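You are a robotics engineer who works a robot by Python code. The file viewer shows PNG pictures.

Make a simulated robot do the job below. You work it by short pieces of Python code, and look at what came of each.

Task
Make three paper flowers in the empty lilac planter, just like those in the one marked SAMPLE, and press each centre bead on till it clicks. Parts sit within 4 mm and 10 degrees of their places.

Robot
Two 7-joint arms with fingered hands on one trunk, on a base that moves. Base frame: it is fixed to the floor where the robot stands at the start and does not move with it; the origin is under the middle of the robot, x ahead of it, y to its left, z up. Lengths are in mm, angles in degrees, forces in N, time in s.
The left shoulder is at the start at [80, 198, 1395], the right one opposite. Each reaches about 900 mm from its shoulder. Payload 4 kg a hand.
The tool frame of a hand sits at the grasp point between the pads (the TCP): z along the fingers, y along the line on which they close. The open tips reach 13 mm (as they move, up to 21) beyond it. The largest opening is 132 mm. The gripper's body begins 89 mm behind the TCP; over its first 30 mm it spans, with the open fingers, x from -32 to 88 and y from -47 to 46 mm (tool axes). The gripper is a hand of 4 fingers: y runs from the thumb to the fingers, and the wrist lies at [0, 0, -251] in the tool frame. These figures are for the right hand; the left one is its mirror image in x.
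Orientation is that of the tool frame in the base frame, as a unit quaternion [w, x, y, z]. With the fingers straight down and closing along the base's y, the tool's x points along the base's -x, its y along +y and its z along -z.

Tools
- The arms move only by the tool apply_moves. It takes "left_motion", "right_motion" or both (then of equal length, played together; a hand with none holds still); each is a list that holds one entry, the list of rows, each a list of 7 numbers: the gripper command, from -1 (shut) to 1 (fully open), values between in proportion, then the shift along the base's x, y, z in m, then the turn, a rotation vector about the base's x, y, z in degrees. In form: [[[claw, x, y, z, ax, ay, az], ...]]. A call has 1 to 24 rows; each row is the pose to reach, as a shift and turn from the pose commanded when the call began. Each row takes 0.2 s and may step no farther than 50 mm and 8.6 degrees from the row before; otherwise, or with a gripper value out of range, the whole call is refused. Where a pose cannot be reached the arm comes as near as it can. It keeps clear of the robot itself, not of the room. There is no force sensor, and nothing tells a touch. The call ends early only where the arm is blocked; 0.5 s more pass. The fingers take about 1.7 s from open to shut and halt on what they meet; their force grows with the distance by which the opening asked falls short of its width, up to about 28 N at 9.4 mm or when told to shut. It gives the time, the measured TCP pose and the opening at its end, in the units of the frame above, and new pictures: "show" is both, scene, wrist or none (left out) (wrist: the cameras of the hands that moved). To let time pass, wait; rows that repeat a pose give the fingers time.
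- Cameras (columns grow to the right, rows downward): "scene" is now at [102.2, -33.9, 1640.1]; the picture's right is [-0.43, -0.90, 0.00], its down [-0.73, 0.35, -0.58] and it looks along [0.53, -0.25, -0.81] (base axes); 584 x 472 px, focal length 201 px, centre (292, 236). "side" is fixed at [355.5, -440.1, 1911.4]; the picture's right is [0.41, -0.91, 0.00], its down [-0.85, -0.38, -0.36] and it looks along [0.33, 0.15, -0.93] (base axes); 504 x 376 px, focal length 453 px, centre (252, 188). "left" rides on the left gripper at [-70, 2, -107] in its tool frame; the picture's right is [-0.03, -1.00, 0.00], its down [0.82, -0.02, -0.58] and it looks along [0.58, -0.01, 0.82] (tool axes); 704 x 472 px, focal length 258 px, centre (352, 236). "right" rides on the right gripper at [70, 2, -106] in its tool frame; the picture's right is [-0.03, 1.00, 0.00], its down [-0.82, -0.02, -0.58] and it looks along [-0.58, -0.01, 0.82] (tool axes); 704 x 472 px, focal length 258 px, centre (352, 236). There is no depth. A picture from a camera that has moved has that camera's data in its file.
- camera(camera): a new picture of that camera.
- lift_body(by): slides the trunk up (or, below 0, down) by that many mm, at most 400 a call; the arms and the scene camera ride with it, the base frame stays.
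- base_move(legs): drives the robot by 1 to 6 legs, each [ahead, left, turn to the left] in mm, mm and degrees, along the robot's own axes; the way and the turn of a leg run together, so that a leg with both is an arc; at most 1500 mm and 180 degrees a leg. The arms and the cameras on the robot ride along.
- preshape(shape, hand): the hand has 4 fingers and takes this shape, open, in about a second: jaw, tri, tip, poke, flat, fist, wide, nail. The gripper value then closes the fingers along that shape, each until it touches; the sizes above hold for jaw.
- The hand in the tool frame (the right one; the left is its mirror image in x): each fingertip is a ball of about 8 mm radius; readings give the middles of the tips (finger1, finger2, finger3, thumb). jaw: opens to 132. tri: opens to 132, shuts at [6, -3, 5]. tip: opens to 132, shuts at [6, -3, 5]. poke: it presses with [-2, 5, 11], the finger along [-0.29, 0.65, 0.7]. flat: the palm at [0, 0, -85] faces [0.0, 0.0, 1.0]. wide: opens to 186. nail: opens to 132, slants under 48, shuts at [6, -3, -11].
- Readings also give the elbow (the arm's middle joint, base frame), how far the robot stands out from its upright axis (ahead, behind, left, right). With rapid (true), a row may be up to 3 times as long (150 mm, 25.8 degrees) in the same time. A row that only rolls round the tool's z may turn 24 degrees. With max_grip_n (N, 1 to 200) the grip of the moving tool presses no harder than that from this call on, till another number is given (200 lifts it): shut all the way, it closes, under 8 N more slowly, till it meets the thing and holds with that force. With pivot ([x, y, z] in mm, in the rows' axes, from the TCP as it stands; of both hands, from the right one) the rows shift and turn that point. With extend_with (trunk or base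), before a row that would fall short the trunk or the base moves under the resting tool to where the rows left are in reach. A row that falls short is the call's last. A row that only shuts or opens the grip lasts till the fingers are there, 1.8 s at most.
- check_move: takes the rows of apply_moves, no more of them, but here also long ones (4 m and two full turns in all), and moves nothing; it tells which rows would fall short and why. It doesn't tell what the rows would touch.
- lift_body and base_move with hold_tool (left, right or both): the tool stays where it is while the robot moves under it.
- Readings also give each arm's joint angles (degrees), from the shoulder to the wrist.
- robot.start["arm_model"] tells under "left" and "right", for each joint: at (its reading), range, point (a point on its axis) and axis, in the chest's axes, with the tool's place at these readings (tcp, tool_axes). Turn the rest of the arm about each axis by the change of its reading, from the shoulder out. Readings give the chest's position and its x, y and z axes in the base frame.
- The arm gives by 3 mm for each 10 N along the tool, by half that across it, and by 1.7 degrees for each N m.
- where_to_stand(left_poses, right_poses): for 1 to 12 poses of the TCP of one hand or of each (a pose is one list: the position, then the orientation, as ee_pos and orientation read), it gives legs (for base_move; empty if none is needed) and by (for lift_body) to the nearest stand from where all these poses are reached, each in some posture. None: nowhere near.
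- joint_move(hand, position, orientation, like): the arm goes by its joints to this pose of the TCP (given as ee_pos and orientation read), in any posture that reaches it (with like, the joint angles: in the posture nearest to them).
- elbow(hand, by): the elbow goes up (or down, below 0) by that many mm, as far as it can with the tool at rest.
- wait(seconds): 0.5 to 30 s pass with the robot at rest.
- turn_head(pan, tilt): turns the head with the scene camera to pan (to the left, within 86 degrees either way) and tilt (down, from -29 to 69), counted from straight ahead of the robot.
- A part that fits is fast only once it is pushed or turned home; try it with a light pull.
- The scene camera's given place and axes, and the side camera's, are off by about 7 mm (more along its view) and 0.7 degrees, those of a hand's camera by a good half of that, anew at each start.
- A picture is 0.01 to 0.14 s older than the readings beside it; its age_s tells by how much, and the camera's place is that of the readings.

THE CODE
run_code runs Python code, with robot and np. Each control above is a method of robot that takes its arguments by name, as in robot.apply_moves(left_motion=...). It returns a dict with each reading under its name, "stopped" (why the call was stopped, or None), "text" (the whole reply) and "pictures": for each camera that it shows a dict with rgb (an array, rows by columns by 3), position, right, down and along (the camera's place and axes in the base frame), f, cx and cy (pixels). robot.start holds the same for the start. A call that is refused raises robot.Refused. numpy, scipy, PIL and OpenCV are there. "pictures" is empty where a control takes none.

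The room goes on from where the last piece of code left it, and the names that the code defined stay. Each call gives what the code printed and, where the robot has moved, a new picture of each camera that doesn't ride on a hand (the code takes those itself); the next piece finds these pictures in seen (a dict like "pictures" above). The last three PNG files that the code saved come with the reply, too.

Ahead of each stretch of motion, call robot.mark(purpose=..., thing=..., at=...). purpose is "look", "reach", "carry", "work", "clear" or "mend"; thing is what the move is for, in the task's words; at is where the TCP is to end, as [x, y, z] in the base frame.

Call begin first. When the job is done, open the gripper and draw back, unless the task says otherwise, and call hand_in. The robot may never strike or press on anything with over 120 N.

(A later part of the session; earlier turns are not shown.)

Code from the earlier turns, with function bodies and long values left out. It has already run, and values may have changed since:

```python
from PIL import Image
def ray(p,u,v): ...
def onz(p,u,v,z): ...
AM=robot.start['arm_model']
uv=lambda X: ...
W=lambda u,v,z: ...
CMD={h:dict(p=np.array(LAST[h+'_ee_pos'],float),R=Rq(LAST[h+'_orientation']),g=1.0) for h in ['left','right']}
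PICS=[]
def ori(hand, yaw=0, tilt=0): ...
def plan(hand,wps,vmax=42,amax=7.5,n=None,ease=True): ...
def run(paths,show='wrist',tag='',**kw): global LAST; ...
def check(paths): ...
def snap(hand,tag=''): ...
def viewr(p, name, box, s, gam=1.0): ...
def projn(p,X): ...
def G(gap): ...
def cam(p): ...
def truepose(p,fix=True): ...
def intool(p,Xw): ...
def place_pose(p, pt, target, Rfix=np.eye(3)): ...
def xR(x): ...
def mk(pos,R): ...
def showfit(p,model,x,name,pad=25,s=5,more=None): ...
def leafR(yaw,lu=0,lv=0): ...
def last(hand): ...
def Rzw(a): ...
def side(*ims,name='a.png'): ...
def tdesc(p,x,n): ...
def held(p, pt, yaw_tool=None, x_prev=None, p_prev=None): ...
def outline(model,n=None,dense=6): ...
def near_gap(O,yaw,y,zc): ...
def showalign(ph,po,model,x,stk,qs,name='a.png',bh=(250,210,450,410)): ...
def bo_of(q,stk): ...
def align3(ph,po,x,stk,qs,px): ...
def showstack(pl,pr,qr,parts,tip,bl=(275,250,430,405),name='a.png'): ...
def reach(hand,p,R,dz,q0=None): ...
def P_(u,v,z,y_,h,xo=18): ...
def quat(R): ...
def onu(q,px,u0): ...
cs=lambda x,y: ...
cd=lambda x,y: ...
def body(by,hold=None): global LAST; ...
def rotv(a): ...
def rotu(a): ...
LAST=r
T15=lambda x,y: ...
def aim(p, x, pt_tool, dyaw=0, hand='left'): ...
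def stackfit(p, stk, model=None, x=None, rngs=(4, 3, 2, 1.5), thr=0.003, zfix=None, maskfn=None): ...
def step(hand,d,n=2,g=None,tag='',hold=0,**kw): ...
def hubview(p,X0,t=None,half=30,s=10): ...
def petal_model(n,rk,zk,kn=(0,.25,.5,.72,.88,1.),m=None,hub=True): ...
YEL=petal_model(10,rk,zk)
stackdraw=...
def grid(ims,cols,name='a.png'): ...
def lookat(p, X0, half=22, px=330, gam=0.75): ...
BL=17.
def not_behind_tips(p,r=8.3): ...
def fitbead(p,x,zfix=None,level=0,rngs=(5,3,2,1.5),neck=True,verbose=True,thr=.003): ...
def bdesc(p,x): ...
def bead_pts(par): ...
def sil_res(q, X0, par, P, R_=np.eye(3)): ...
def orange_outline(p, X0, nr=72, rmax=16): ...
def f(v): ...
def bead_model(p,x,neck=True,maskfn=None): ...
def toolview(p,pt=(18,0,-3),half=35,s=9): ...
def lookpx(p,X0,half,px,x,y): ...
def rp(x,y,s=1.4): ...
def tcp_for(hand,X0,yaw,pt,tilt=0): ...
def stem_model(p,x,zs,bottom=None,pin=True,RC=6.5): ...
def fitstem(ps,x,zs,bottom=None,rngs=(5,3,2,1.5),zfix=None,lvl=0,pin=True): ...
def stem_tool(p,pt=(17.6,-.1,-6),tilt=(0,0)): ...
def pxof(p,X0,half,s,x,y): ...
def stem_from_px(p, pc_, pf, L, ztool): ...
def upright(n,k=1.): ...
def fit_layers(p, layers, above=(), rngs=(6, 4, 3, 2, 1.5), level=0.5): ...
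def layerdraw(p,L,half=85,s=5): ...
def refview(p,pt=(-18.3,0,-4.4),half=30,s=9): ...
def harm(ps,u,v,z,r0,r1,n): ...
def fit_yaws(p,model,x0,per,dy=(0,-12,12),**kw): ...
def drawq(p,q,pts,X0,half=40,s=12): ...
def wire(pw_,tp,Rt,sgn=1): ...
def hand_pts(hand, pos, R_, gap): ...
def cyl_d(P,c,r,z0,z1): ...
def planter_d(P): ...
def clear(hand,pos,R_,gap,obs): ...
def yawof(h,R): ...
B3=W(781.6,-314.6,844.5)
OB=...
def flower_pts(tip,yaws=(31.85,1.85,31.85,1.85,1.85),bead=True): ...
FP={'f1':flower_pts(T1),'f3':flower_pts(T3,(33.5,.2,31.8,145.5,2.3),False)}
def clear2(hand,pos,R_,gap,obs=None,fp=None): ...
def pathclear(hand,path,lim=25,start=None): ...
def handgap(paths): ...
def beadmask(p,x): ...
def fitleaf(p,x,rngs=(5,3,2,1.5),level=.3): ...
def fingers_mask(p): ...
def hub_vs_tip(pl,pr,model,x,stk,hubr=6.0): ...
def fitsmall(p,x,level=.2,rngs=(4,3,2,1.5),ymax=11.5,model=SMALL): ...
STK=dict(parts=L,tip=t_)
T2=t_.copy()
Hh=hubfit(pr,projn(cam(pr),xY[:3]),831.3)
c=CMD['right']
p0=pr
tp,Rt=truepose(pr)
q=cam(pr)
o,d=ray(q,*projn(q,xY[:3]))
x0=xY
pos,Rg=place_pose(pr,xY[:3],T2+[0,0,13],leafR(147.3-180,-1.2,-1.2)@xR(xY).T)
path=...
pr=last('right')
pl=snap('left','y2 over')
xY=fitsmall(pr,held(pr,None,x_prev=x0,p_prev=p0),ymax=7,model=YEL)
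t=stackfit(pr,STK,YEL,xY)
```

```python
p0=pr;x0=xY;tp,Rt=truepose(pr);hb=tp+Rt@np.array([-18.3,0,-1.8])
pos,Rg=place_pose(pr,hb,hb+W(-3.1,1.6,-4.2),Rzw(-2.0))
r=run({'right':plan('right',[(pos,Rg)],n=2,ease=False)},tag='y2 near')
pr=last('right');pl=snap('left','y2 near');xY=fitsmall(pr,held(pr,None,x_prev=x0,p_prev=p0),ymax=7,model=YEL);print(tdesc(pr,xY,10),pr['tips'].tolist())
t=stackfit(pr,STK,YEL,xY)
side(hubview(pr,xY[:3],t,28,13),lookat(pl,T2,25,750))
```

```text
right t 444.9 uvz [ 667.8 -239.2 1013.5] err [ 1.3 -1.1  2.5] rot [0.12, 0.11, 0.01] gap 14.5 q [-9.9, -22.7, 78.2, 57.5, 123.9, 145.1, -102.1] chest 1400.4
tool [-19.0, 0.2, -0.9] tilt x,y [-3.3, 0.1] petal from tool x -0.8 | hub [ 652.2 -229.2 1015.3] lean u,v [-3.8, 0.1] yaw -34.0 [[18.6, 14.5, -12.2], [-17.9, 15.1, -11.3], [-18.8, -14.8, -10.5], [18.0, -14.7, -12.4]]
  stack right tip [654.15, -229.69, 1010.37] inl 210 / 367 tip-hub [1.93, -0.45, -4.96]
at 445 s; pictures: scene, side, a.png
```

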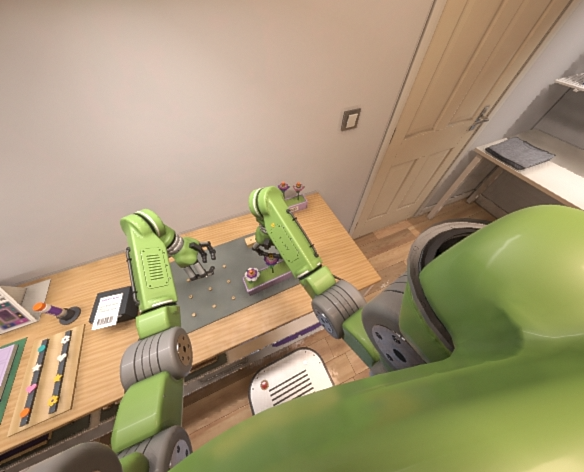

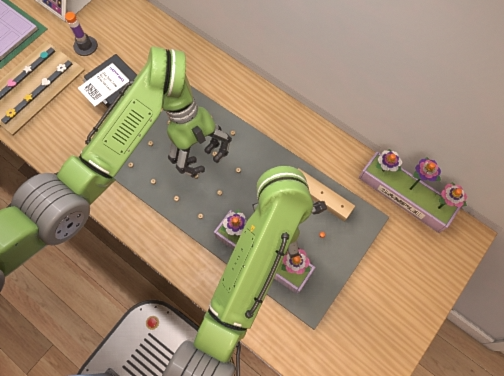

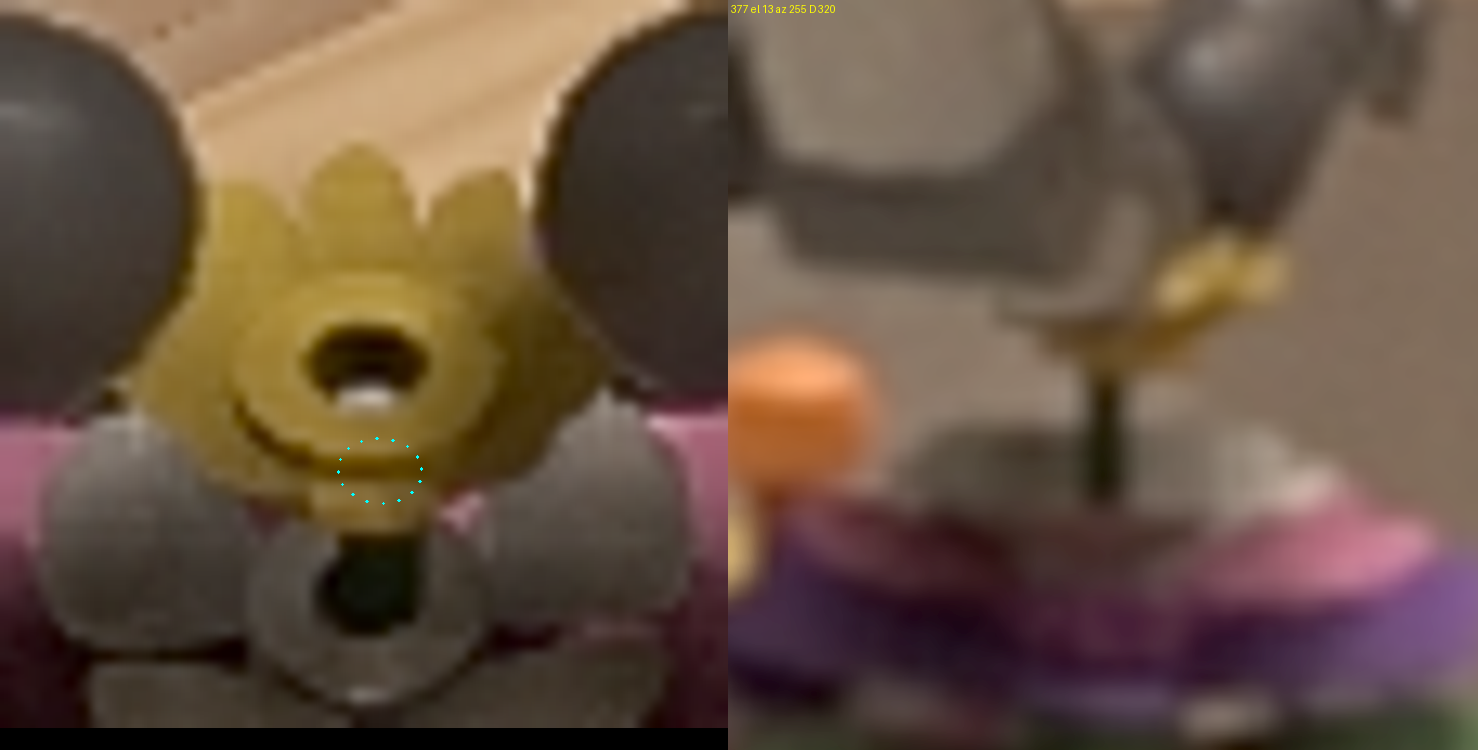

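```python
p0=pr;x0=xY
r=step('right',W(1.0,0,-1.2),n=1,tag='y2 near2')
pr=last('right');pl=snap('left','y2 near2');xY=fitsmall(pr,held(pr,None,x_prev=x0,p_prev=p0),ymax=7,model=YEL);print(tdesc(pr,xY,10),pr['tips'].tolist())
t=stackfit(pr,STK,YEL,xY)
side(hubview(pr,xY[:3],t,28,13),lookat(pl,T2,25,750))
```

```text
right t 445.4 uvz [ 669.3 -240.3 1012.8] err [ 1.8 -2.2  3. ] rot [0.12, 0.11, -0.1] gap 14.5 q [-9.9, -22.2, 77.7, 57.3, 124.1, 144.8, -101.9] chest 1400.4
tool [-19.0, 0.3, -0.9] tilt x,y [-3.2, 0.4] petal from tool x -0.4 | hub [ 654.1 -229.1 1013.8] lean u,v [-4.0, -0.3] yaw -34.4 [[18.6, 14.5, -12.2], [-17.9, 15.1, -11.3], [-18.8, -14.8, -10.5], [18.0, -14.7, -12.4]]
  stack right tip [654.65, -229.54, 1009.97] inl 180 / 356 tip-hub [0.53, -0.46, -3.81]
at 445 s; pictures: scene, side, a.png
```

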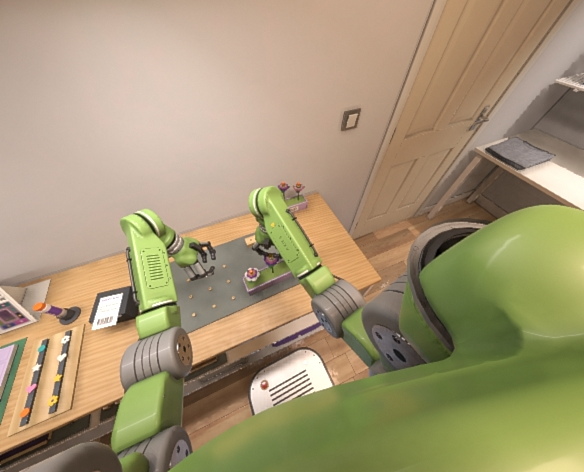

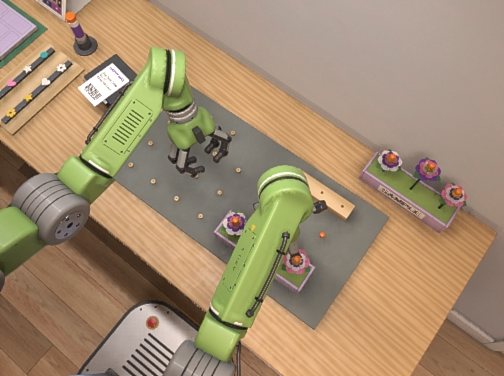

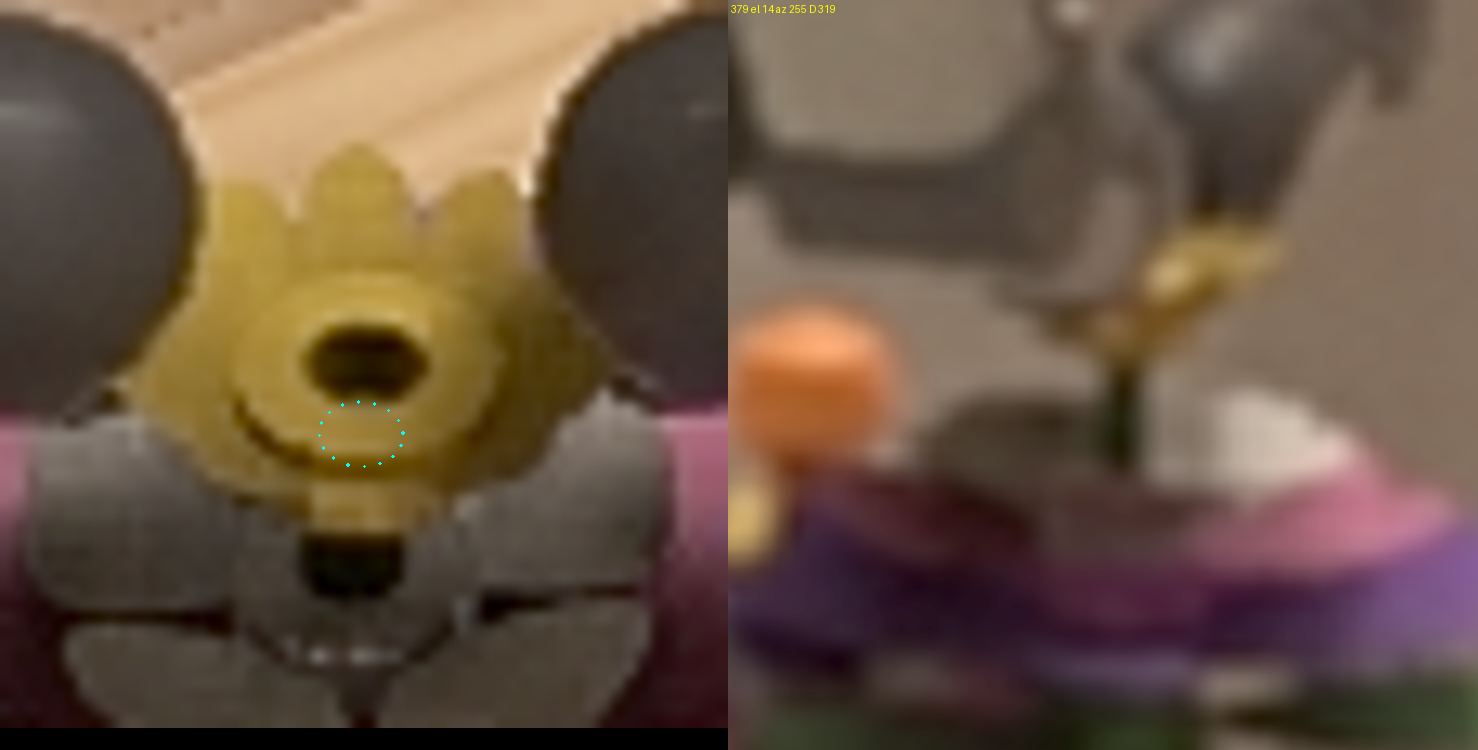

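```python
p0=pr;x0=xY;c=CMD['right']
r=run({'right':[(c['p']+W(du,dv,-z),c['R'],c['g']) for du,dv,z in((0,0,2.5),(.1,.1,5.5),(.2,.2,8))]},tag='y2 low')
pr=last('right');pl=snap('left','y2 low');xY=fitsmall(pr,held(pr,None,x_prev=x0,p_prev=p0),ymax=7,model=YEL);print(tdesc(pr,xY,10),pr['tips'].tolist())
side(hubview(pr,xY[:3],None,40,9),lookat(pl,T2-[0,0,3],25,750))
```

```text
right t 446.3 uvz [ 668.2 -238.9 1005.1] err [ 0.4 -1.1  3.3] rot [0.12, 0.11, -0.1] gap 14.5 q [-10.0, -22.1, 76.2, 58.2, 125.1, 143.5, -100.8] chest 1400.3
tool [-18.1, 0.2, -2.2] tilt x,y [-2.4, 0.1] petal from tool x 1.5 | hub [ 653.9 -229.5 1008.2] lean u,v [-3.2, -0.4] yaw -36.3 [[18.6, 14.5, -12.2], [-17.9, 15.1, -11.3], [-18.8, -14.8, -10.5], [18.0, -14.7, -12.4]]
at 446 s; pictures: scene, side, a.png
```

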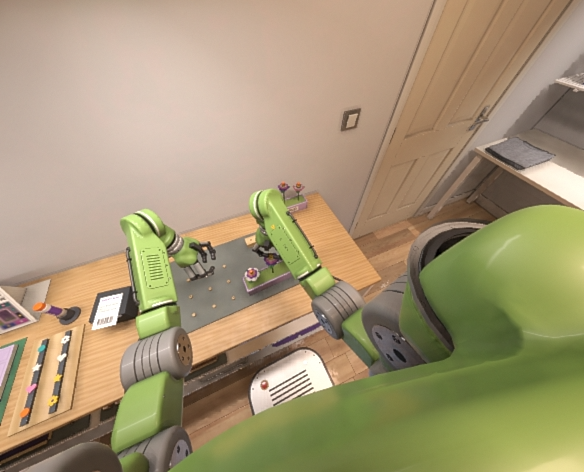

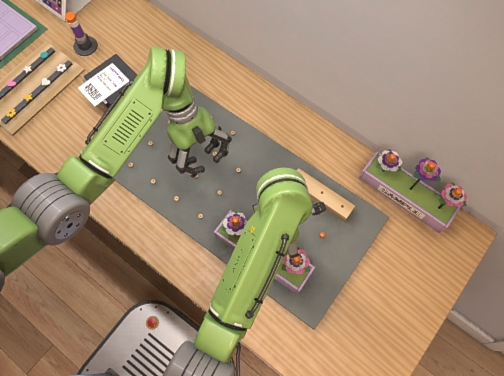

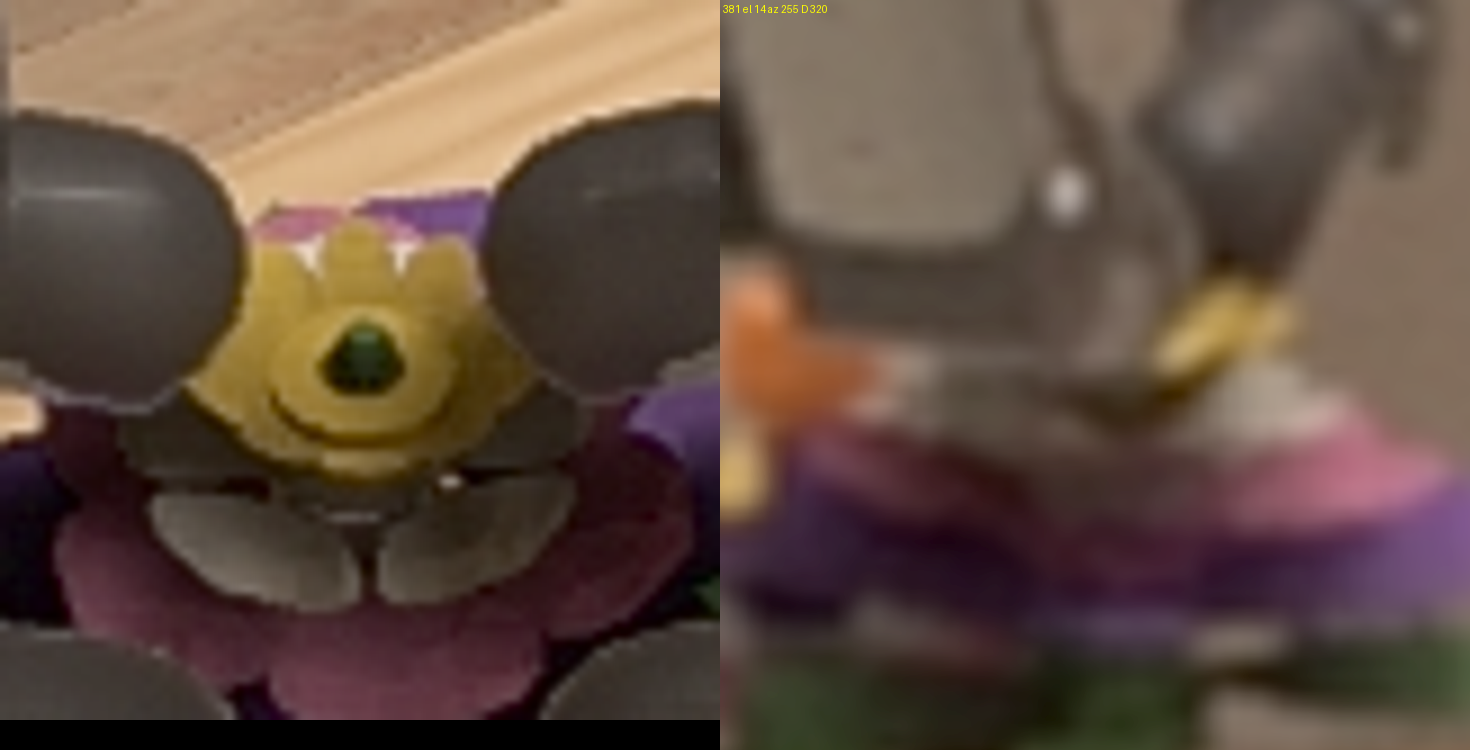

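```python
c=CMD['right'];tp,Rt=truepose(pr);hb=tp+Rt@np.array([-18.3,0,-1.8]);p_,Rg=place_pose(pr,hb,hb+[0,0,-1.5],Rzw(2.0))
robot.mark(purpose='clear',thing='yellow ring for the tall flower',at=(p_+[0,0,22]).tolist())
r=run({'right':[(p_,Rg,c['g']),(p_,Rg,c['g'])]},show=None)
r=run({'right':[(p_+[0,0,.5],Rg,G(21)),(p_+[0,0,1.2],Rg,G(25)),(p_+[0,0,3],Rg,G(25)),(p_+[0,0,11],Rg,G(25)),(p_+[0,0,23],Rg,G(25))]},tag='y2 released',max_grip_n=200)
pr=last('right');pl=snap('left','y2 released')
L=fit_layers(pr,[(YEL,mk(T2-[0,0,4.5],leafR(2.5,-1.5,-1.5)))]+STK['parts'])
side(hubview(pr,T2-[0,0,4],None,25,12),layerdraw(pr,L,60,5),lookat(pl,T2-[0,0,8],35,700))
```

```text
right t 446.8 uvz [ 669.2 -239.3 1004.4] err [ 1.1 -2.   4.1] rot [0.24, 0.15, -0.09] gap 14.5 q [-10.0, -22.0, 76.2, 57.8, 125.5, 143.1, -102.4] chest 1400.4
right t 448.9 uvz [ 671.3 -238.2 1026.9] err [ 3.2 -0.9  3.6] rot [0.24, 0.15, 0.01] gap 23.6 q [-10.0, -22.3, 80.9, 55.2, 122.4, 147.0, -105.4] chest 1400.3
   100 hub [ 653.2 -229.1 1004.7] lean u,v [-0.6, -2.4] yaw 3.3
   96 hub [ 654.4 -229.9 1001.6] lean u,v [-0.6, -2.5] yaw 147.6
   99 hub [ 654.1 -229.   996.3] lean u,v [-0.8, -2.0] yaw 33.8
   74 hub [ 653.8 -228.4  991.3] lean u,v [-1.3, -2.2] yaw 5.9
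   13 hub [ 654.9 -228.3  987.6] lean u,v [-1.8, -1.5] yaw 34.4
at 449 s; pictures: scene, side, a.png
```

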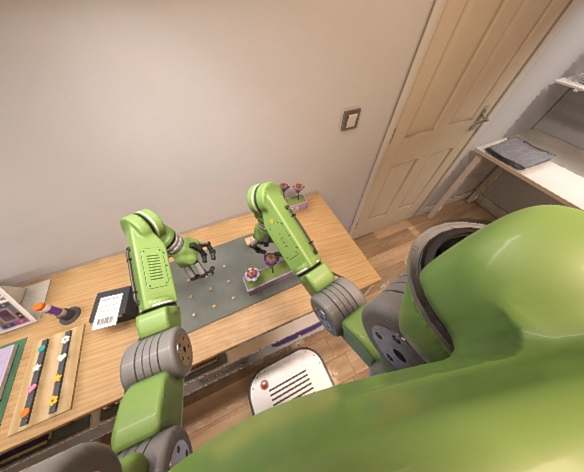

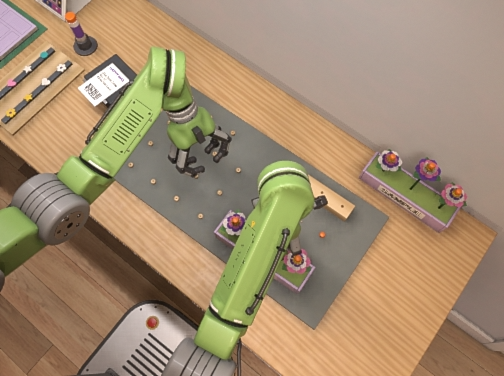

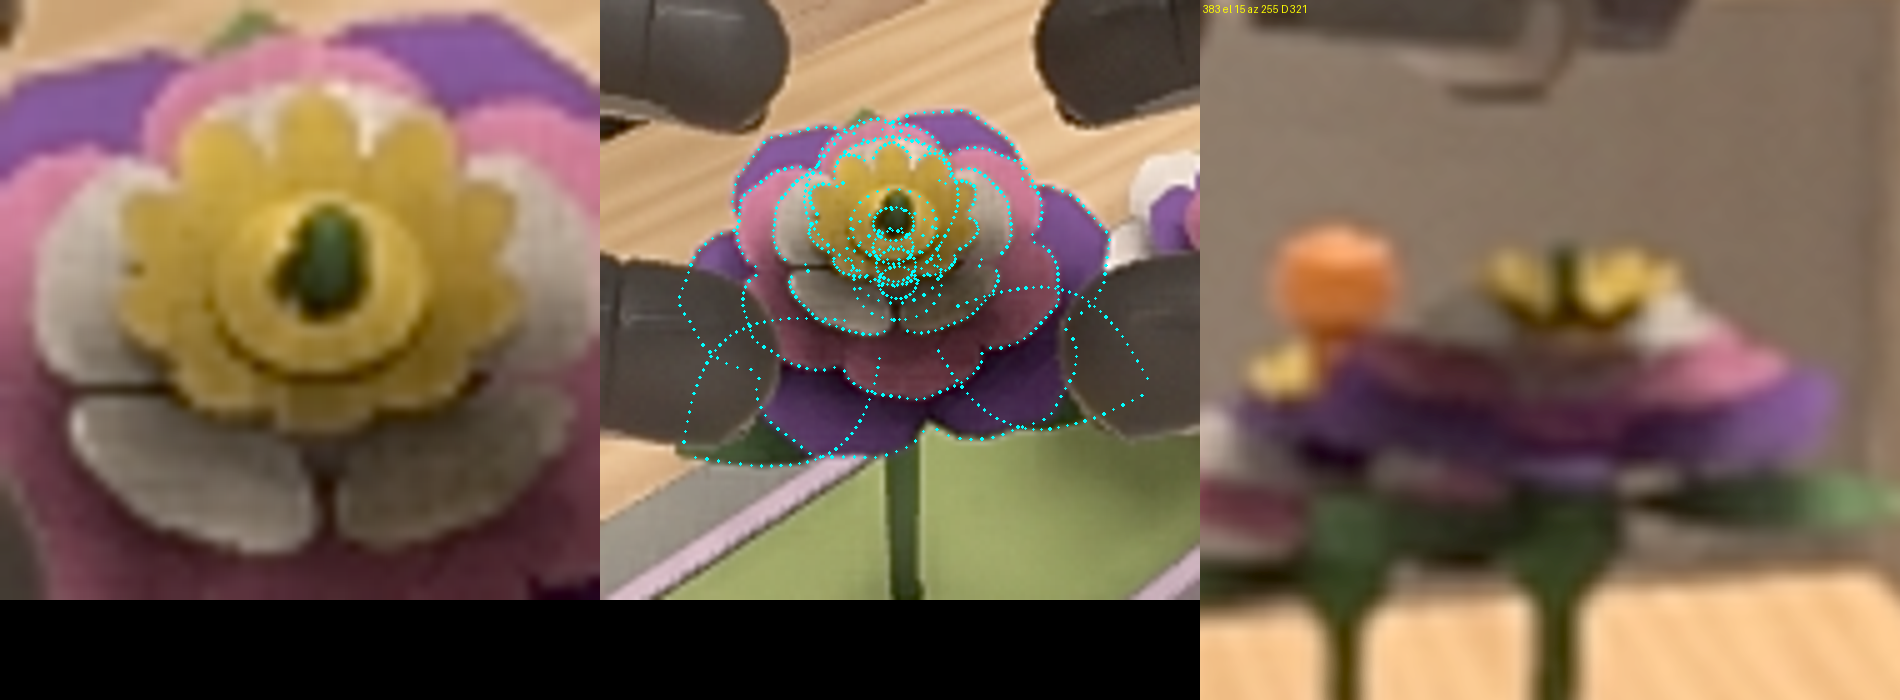

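```python
t_=onz(cam(pr),*pxof(pr,T2-[0,0,4],25,12,330,238),L[0][1][2]+5.0);print(uv(t_),uv(t_-L[0][1][:3]),uv(t_-L[1][1][:3]))
STK=dict(parts=L,tip=t_);T2=t_.copy();OB.pop('b3');OB['lv2']=(T2*[1,1,0],36,982,1000);OB['top2']=(T2*[1,1,0],16,1000,1009)
for yaw in(110,120,130,140,150,160,170):
    pos,Rg=tcp_for('right',B3,yaw,(18,0,-7));cl=clear2('right',pos,Rg,21);best={}
    for z in range(0,170,10):
        for k,v in clear2('right',pos+[0,0,z],Rg,21).items(): best[k]=min(best.get(k,99),v)
    print(yaw,reach('right',pos,Rg,0)[0],{k:v for k,v in best.items() if v<25},end=' ')
    pos,Rg=tcp_for('right',T2+[0,0,30],yaw,(18,0,-7));print('place',reach('right',pos,Rg,0))
print(np.array(AM['right']['range']).tolist())
```

```text
[ 653.9 -229.1 1009.7] [ 0.7 -0.   5. ] [-0.6  0.8  8.1]
110 0.0 {'rack-260': 19.2, 'rack-290': 9.3, 'rack-320': 14.4, 'pin2': 16.9, 'planter': 5.0, 'f3': 7.9} place (0.0, [-16.0, -23.0, 78.0, 61.0, 111.0, 159.0, -73.0])
120 0.0 {'rack-260': 19.5, 'rack-290': 12.0, 'rack-320': 21.6, 'pin2': 15.6, 'planter': 3.8, 'f3': 8.4} place (0.0, [-15.0, -24.0, 80.0, 60.0, 113.0, 156.0, -81.0])
130 0.0 {'rack-260': 20.2, 'rack-290': 17.3, 'pin2': 14.0, 'planter': 4.5, 'f3': 14.9} place (0.0, [-15.0, -26.0, 83.0, 59.0, 115.0, 154.0, -90.0])
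140 0.0 {'rack-260': 23.8, 'rack-290': 24.4, 'pin2': 13.9, 'planter': 7.4, 'f3': 24.0} place (0.0, [-15.0, -28.0, 85.0, 58.0, 116.0, 152.0, -98.0])
150 0.0 {'pin2': 15.7, 'planter': 15.6} place (0.0, [-15.0, -30.0, 87.0, 56.0, 118.0, 150.0, -107.0])
160 0.0 {'pin2': 20.7} place (0.0, [-14.0, -31.0, 89.0, 55.0, 119.0, 149.0, -116.0])
170 0.0 {'pin2': 19.9} place (0.0, [-14.0, -32.0, 91.0, 54.0, 121.0, 147.0, -125.0])
[[-107.0, 107.0], [-66.0, 124.0], [-26.0, 95.0], [2.0, 147.0], [-164.0, 164.0], [-164.0, 164.0], [-172.0, 172.0]]
at 449 s; pictures: none, as the robot has not moved
```

```python
print(BL, STK if not isinstance(STK,(list,dict)) else type(STK))
r=robot.camera(camera='side');Image.fromarray(r['pictures']['side']['rgb']).resize((1512,1128),Image.BICUBIC).save('a.png')
print(LAST['text'])
```

```text
17.0 <class 'dict'>
time_s: 448.9
left_ee_pos: [689.3, -182.5, 1007.4]
left_orientation: [-0.148, -0.498, 0.85, -0.09]
left_finger_gap: 22.0
left_shape: nail
left_fingertips: [[-18.2, 19.7, -11.3], [18.4, 19.4, -11.2], [18.0, -20.2, -11.0], [-17.5, -19.8, -10.1]]
left_joint angles: [-2.7, -2.0, 61.9, 49.0, 141.9, 146.7, -65.7]
left_elbow: [436.4, -29.5, 1180.5]
right_ee_pos: [600.5, -383.1, 1026.9]
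right_orientation: [-0.018, 0.921, -0.389, 0.006]
right_finger_gap: 23.6
right_shape: nail
right_fingertips: [[18.2, 20.1, -10.9], [-18.3, 22.0, -10.8], [-18.5, -21.0, -11.6], [17.9, -20.2, -11.5]]
right_joint angles: [-10.0, -22.3, 80.9, 55.2, 122.4, 147.0, -105.4]
right_elbow: [299.2, -377.0, 1189.3]
right joints allow a turn about the tool's z of: [290.0, -70.0]
trunk travel left (down, up): [-807.0, 33.0]
robot x, y, heading: [163.4, -162.4, -12.3]
stands out: [603.0, 275.0, 275.0, 276.0]
chest position: [167.1, -163.1, 1400.3]
chest axes: [[0.9762, -0.2169, -0.0022], [0.2169, 0.9762, -0.0001], [0.0021, -0.0004, 1.0]]
head pan, tilt: [-25.2, 54.2]
at 449 s; pictures: a.png
```

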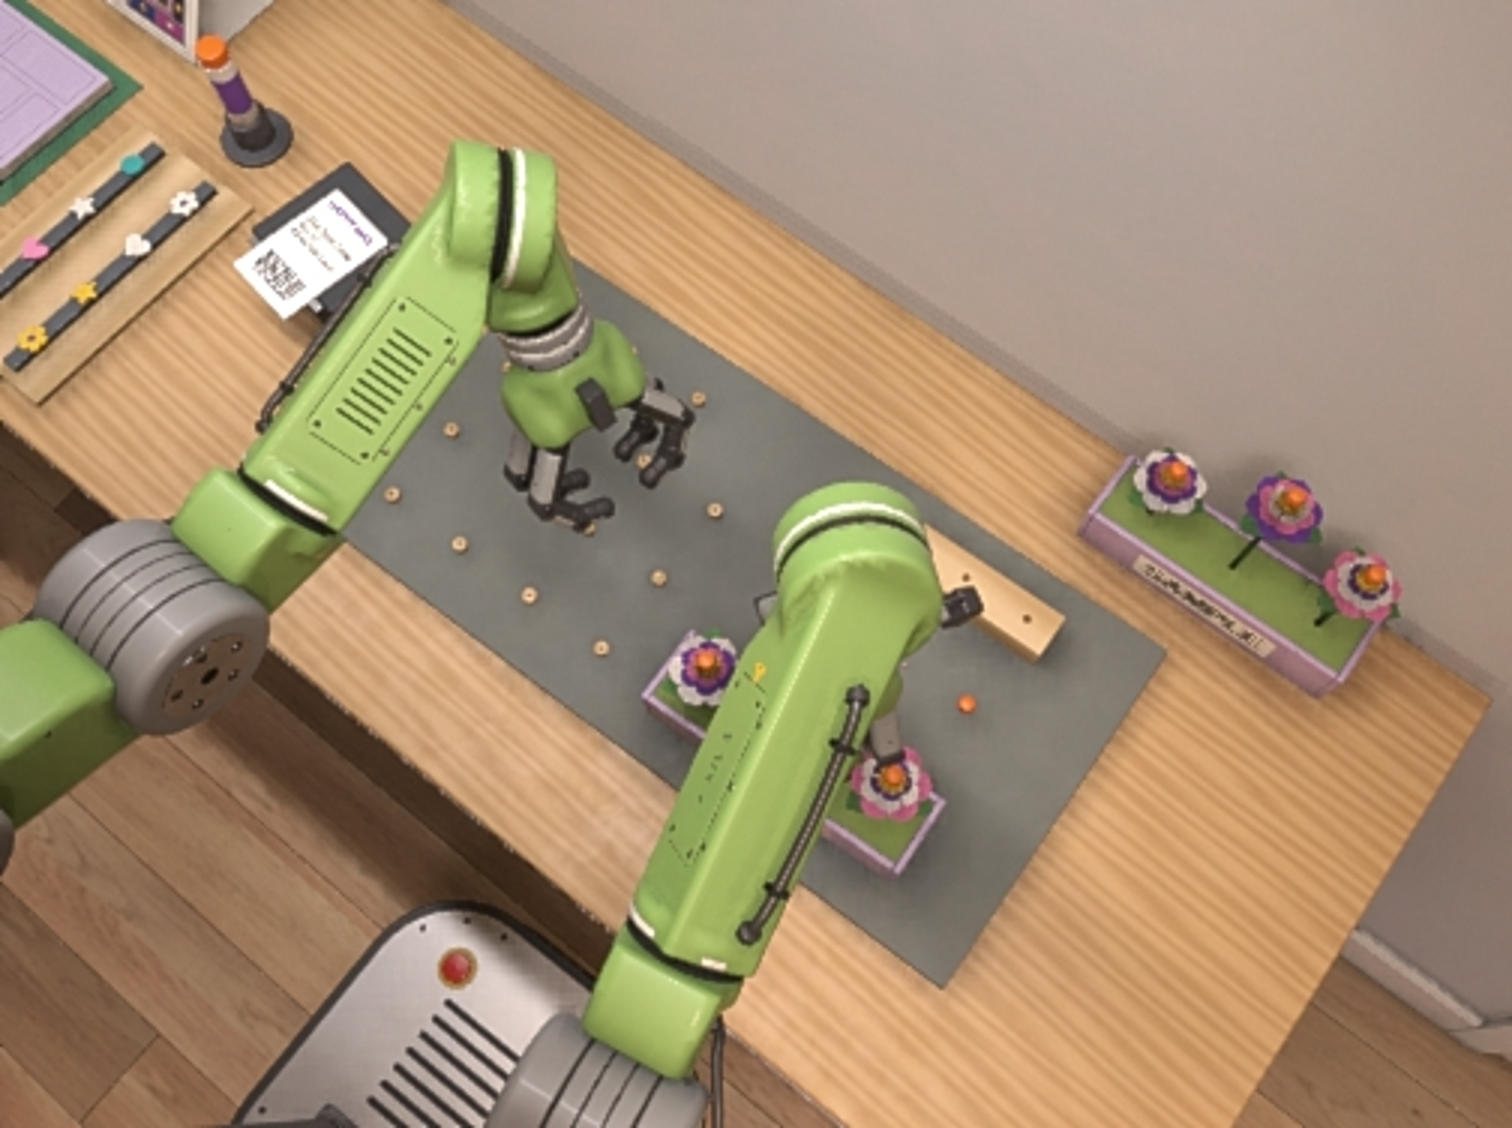

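```python
pg,Rg=tcp_for('right',B3,150,(18,0,-7));print(uv(pg),G(21),FP.keys(),OB.keys())
c=CMD['right']
wps=[(W(735,-280,1032),Rg,G(21)),(W(uv(pg)[0]-3,uv(pg)[1]+2,975),Rg,G(21)),(pg+[0,0,20],Rg,G(21))]
pa=plan('right',wps);print(len(pa),[np.round(uv(a[0])).tolist() for a in pa]);pathclear('right',pa,60);handgap({'right':pa});check({'right':pa})
```

```text
[ 766.  -305.6  837.5] -0.6818181818181819 dict_keys(['f1', 'f3']) dict_keys(['rack-140', 'rack-170', 'rack-200', 'rack-230', 'rack-260', 'rack-290', 'rack-320', 'stem2', 'lv2', 'pin1', 'pin2', 'top2'])
8 [[691.0, -251.0, 1029.0], [723.0, -271.0, 1032.0], [745.0, -288.0, 1025.0], [761.0, -302.0, 987.0], [764.0, -304.0, 951.0], [765.0, -305.0, 915.0], [766.0, -306.0, 876.0], [766.0, -306.0, 858.0]]
right {'rack': (37.6, 8), 'stem2': (17.8, 0.25), 'lv2': (25.9, 0.25), 'pin2': (34.9, 8), 'top2': (17.1, 0.25), 'planter': (19.8, 8), 'f3': (31.3, 7.25)}
hand gap [135, 147, 160, 172, 176, 185, 195, 195]
8 rows: every row is in reach
right fingertips at the last pose, as now bent (base frame): [[678.0, -499.0, 872.0], [651.0, -475.0, 872.0], [680.0, -444.0, 872.0], [706.0, -469.0, 872.0]]
at 449 s; pictures: scene, side
```

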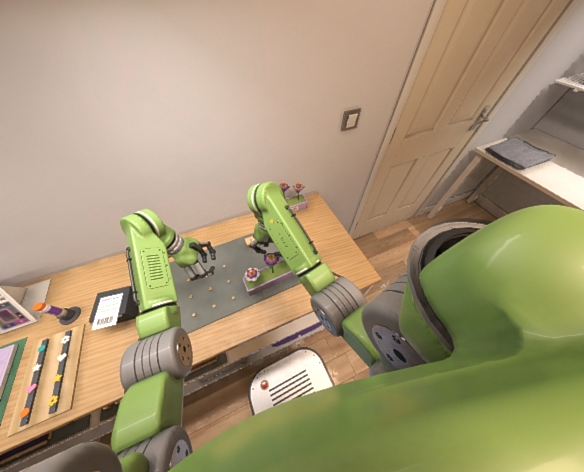

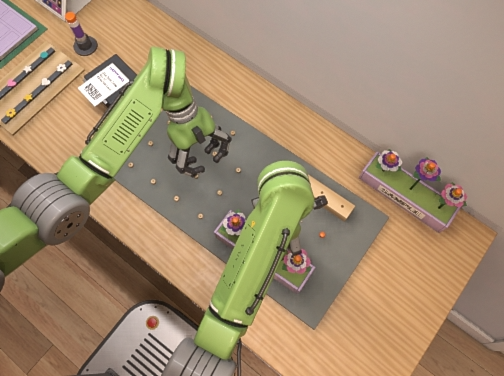

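```python
robot.mark(purpose='reach',thing='centre bead',at=np.round(pg).tolist())
run({'right':pa},tag='b3 hover');pr=last('right')
xb,mb=fitbead(pr,mk(B3,np.eye(3)),zfix=844.5,level=3,neck=False);print(bdesc(pr,xb),uv(xb[:3]))
xf,mf=fitbead(pr,xb,level=3,neck=False);print(bdesc(pr,xf),uv(xf[:3]))
side(showfit(pr,mb,xb,None,s=8),viewr(pr,None,(150,100,550,420),2,.7))
```

```text
right t 450.9 uvz [ 768.1 -305.9  860.9] err [ 2.1 -0.3  3.4] rot [0.17, 0.43, 0.08] gap 20.9 q [-0.8, 11.5, 37.7, 40.1, 145.2, 108.8, -93.8] chest 1399.3
fit n [73] med 0.2 hub [ 781.  -312.8  844.6] lean u,v [-0.0, 0.0] yaw 13.0
top in tool [15.17, -0.73, 16.03] tilt x,y [-0.4, 0.1] neck end [ 781.  -312.9  827.6] [ 781.  -312.8  844.6]
fit n [73] med 0.2 hub [ 781.4 -313.2  845.7] lean u,v [-0.1, 0.1] yaw 13.0
top in tool [15.73, -0.69, 14.86] tilt x,y [-0.4, 0.1] neck end [ 781.5 -313.2  828.7] [ 781.4 -313.2  845.7]
at 451 s; pictures: scene, side, a.png
```

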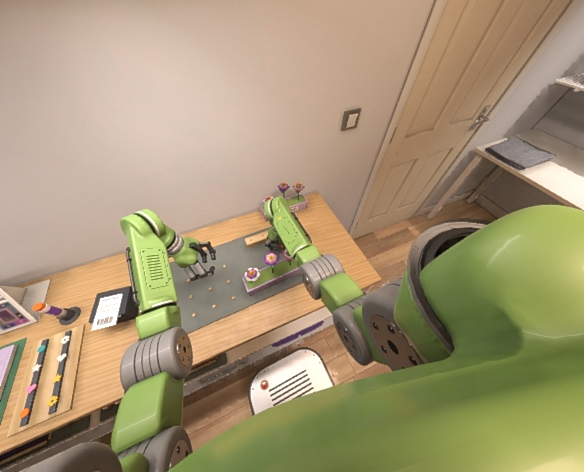

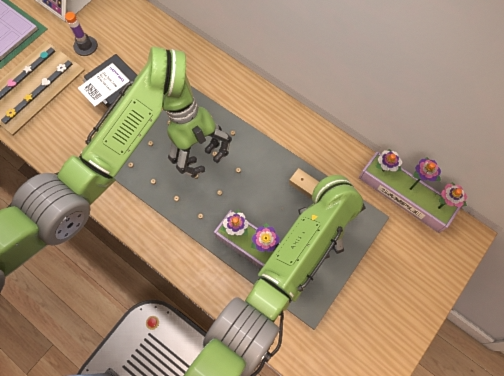

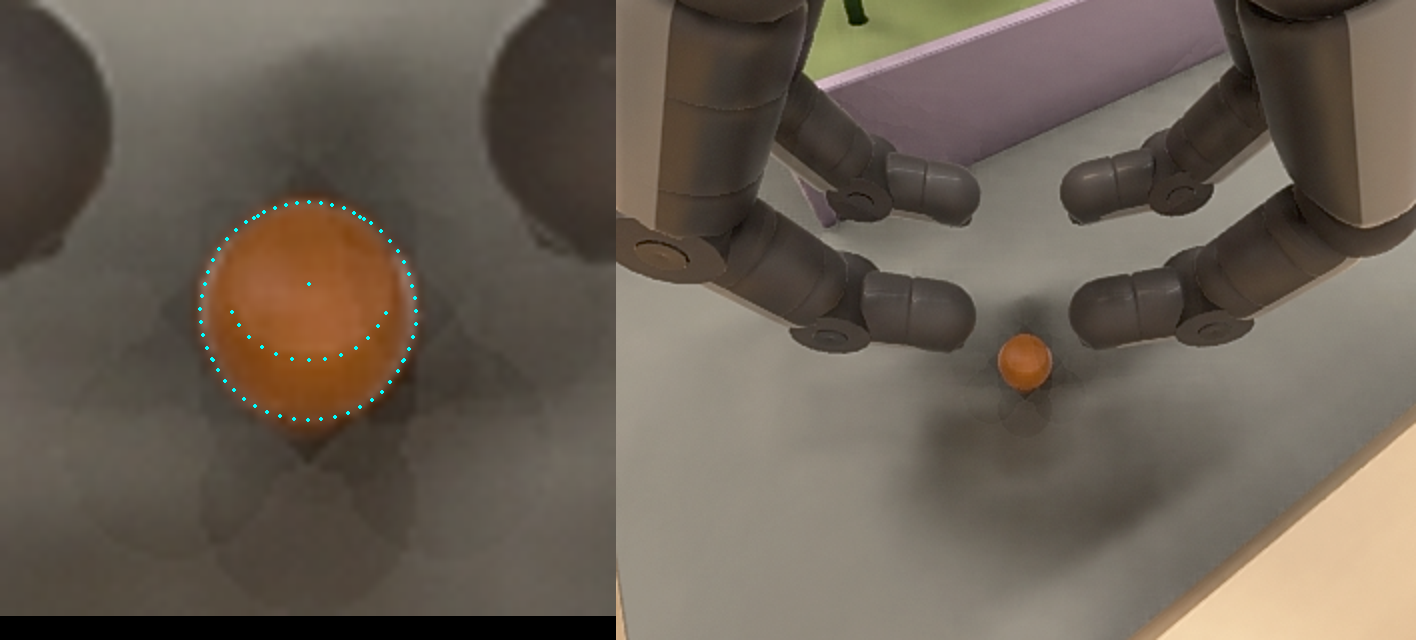

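```python
xm=xf.copy();xm[:3]=(xf[:3]+xb[:3])/2
p1,R1=aim(pr,xm,(18.2,0,-8.0),0,'right');print(uv(p1-CMD['right']['p']))
c=CMD['right']
pa=plan('right',[(p1+[0,0,11],R1,G(20)),(p1,R1,G(17.5))],n=3,ease=False);pathclear('right',pa,30)
run({'right':pa},tag='b3 down');pr=last('right')
xb,mb=fitbead(pr,xb,zfix=844.5,level=3,neck=False);print(bdesc(pr,xb),uv(xb[:3]))
xf,mf=fitbead(pr,xb,level=3,neck=False);print(bdesc(pr,xf),uv(xf[:3]))
side(showfit(pr,mf,xf,None,s=8),viewr(pr,None,(150,100,550,420),2,.7))
```

```text
[ -2.2   2.  -23.4]
right {'pin2': (13.2, 3), 'planter': (12.3, 3), 'f3': (28.6, 2.75)}
right t 452.0 uvz [ 764.9 -306.   836.8] err [ 1.1 -2.4  2.7] rot [0.3, 0.13, 0.18] gap 17.2 q [-1.0, 12.6, 34.0, 39.5, 147.5, 104.0, -91.3] chest 1399.3
fit n [76] med 0.19 hub [ 781.9 -313.5  844.5] lean u,v [-0.0, 0.0] yaw 13.0
top in tool [19.28, -0.67, -8.74] tilt x,y [-0.2, 0.1] neck end [ 781.9 -313.5  827.5] [ 781.9 -313.5  844.5]
fit n [76] med 0.2 hub [ 781.9 -313.5  844.6] lean u,v [-0.0, 0.0] yaw 13.0
top in tool [19.34, -0.67, -8.84] tilt x,y [-0.2, 0.1] neck end [ 781.9 -313.5  827.6] [ 781.9 -313.5  844.6]
at 452 s; pictures: scene, side, a.png
```

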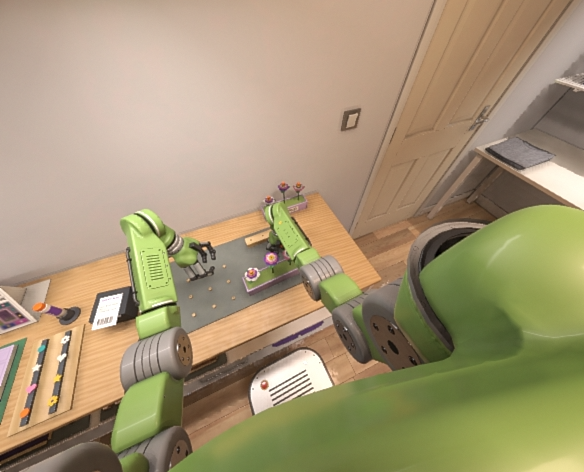

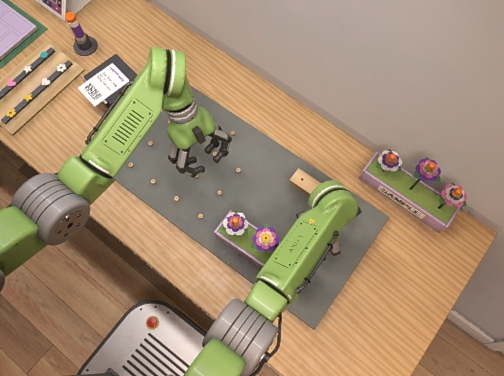

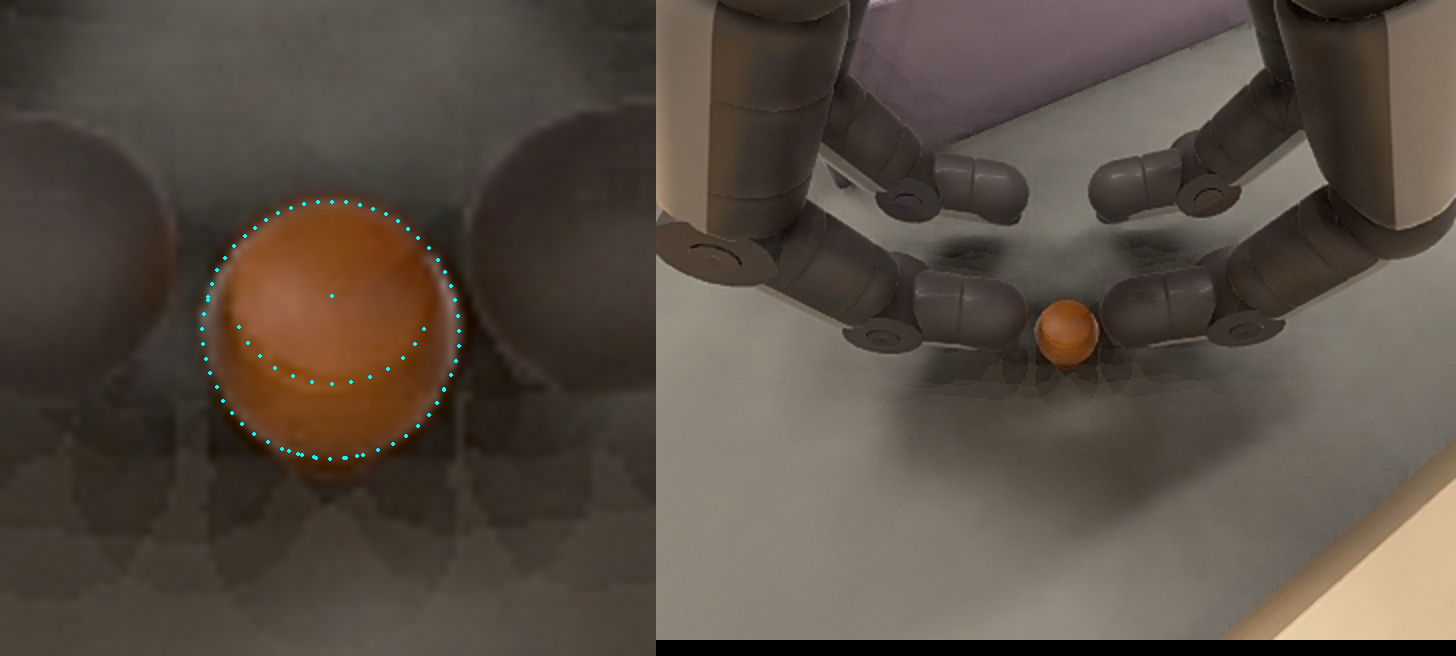

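```python
p1,R1=aim(pr,xf,(18.0,-0.2,-8.8),0,'right');print(uv(p1-CMD['right']['p']))
run({'right':[(p1,R1,CMD['right']['g'])]},tag='b3 trim');pr=last('right')
xf,mf=fitbead(pr,xf,level=3,neck=False);print(bdesc(pr,xf),uv(xf[:3]));print(LAST['right_fingertips'])
side(showfit(pr,mf,xf,None,s=8))
```

```text
[ 1.4 -0.3  0. ]
right t 452.5 uvz [ 767.5 -305.1  837.1] err [ 2.3 -1.2  3. ] rot [0.3, 0.13, 0.18] gap 16.3 q [-1.0, 13.2, 33.6, 39.1, 147.6, 103.8, -91.2] chest 1399.3
fit n [73] med 0.2 hub [ 782.2 -313.4  846.7] lean u,v [-0.1, 0.0] yaw 13.0
top in tool [17.48, -0.11, -8.18] tilt x,y [-0.2, 0.0] neck end [ 782.2 -313.4  829.7] [ 782.2 -313.4  846.7]
[[17.9, 15.6, -10.9], [-18.5, 16.8, -10.8], [-18.2, -16.0, -11.4], [18.7, -17.3, -10.0]]
at 453 s; pictures: scene, side, a.png
```

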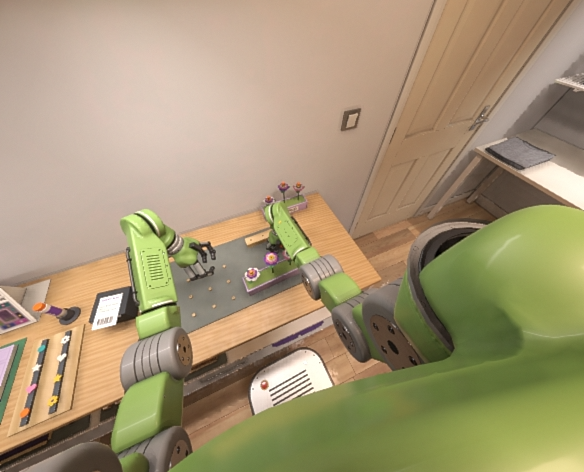

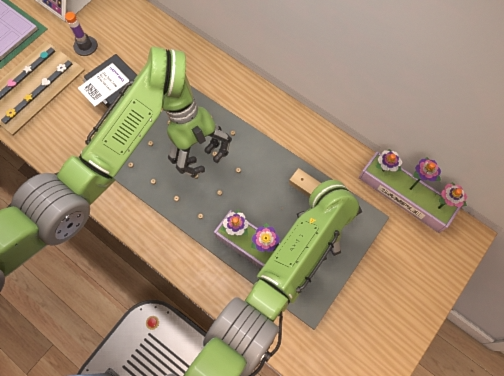

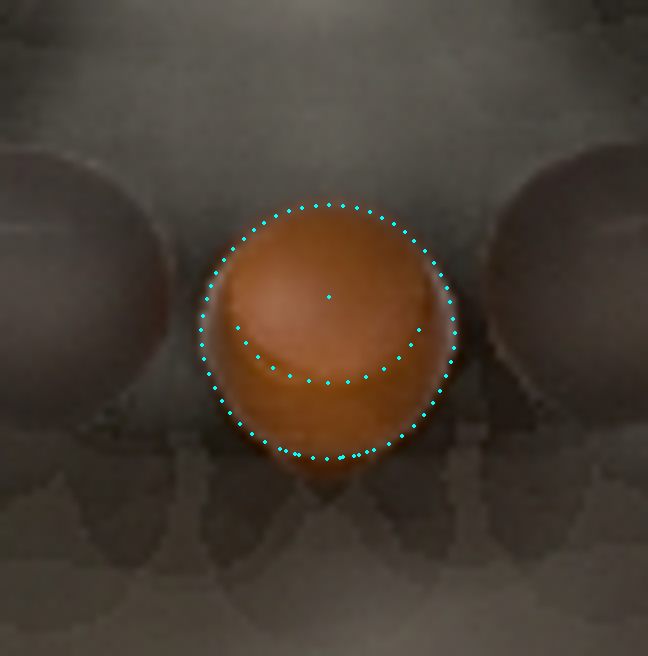

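```python
c=CMD['right']
run({'right':[(c['p'],c['R'],-1.0)]},tag='b3 shut',max_grip_n=1.5);pr=last('right')
xf,mf=fitbead(pr,xf,level=1,neck=False);print(bdesc(pr,xf),uv(xf[:3]));print(LAST['right_fingertips'])
prev=[p for p in PICS if p['hand']=='right' and 'b2' in p['tag']];print([(p['i'],p['tag']) for p in prev])
side(showfit(pr,mf,xf,None,s=8),toolview(pr))
```

```text
right t 453.6 uvz [ 766.5 -306.6  835.9] err [ 1.3 -2.8  1.8] rot [0.3, 0.13, 0.18] gap 4.6 q [-0.9, 13.1, 33.6, 39.1, 147.6, 103.7, -91.3] chest 1399.3
fit n [41] med 0.11 hub [ 782.5 -313.9  848.1] lean u,v [-1.2, 3.4] yaw 13.0
top in tool [17.66, -0.29, -9.47] tilt x,y [-2.8, -2.4] neck end [ 782.9 -314.9  831.1] [ 782.5 -313.9  848.1]
[[18.1, 11.7, -10.6], [-18.2, 6.7, -10.9], [-17.5, -6.5, -10.6], [18.9, -12.4, -10.4]]
[(258, 'b2 hover'), (260, 'b2 down'), (261, 'b2 near'), (262, 'b2 near2'), (263, 'b2 close'), (264, 'b2 lift'), (265, 'b2 over'), (267, 'b2 upright'), (269, 'b2 enter'), (271, 'b2 push'), (273, 'b2 righted'), (275, 'b2 let go'), (277, 'b2 over top'), (279, 'b2 press'), (281, 'b2 pressed'), (285, 'b2 regrip'), (287, 'b2 pinch'), (289, 'b2 pull')]
at 454 s; pictures: scene, side, a.png
```

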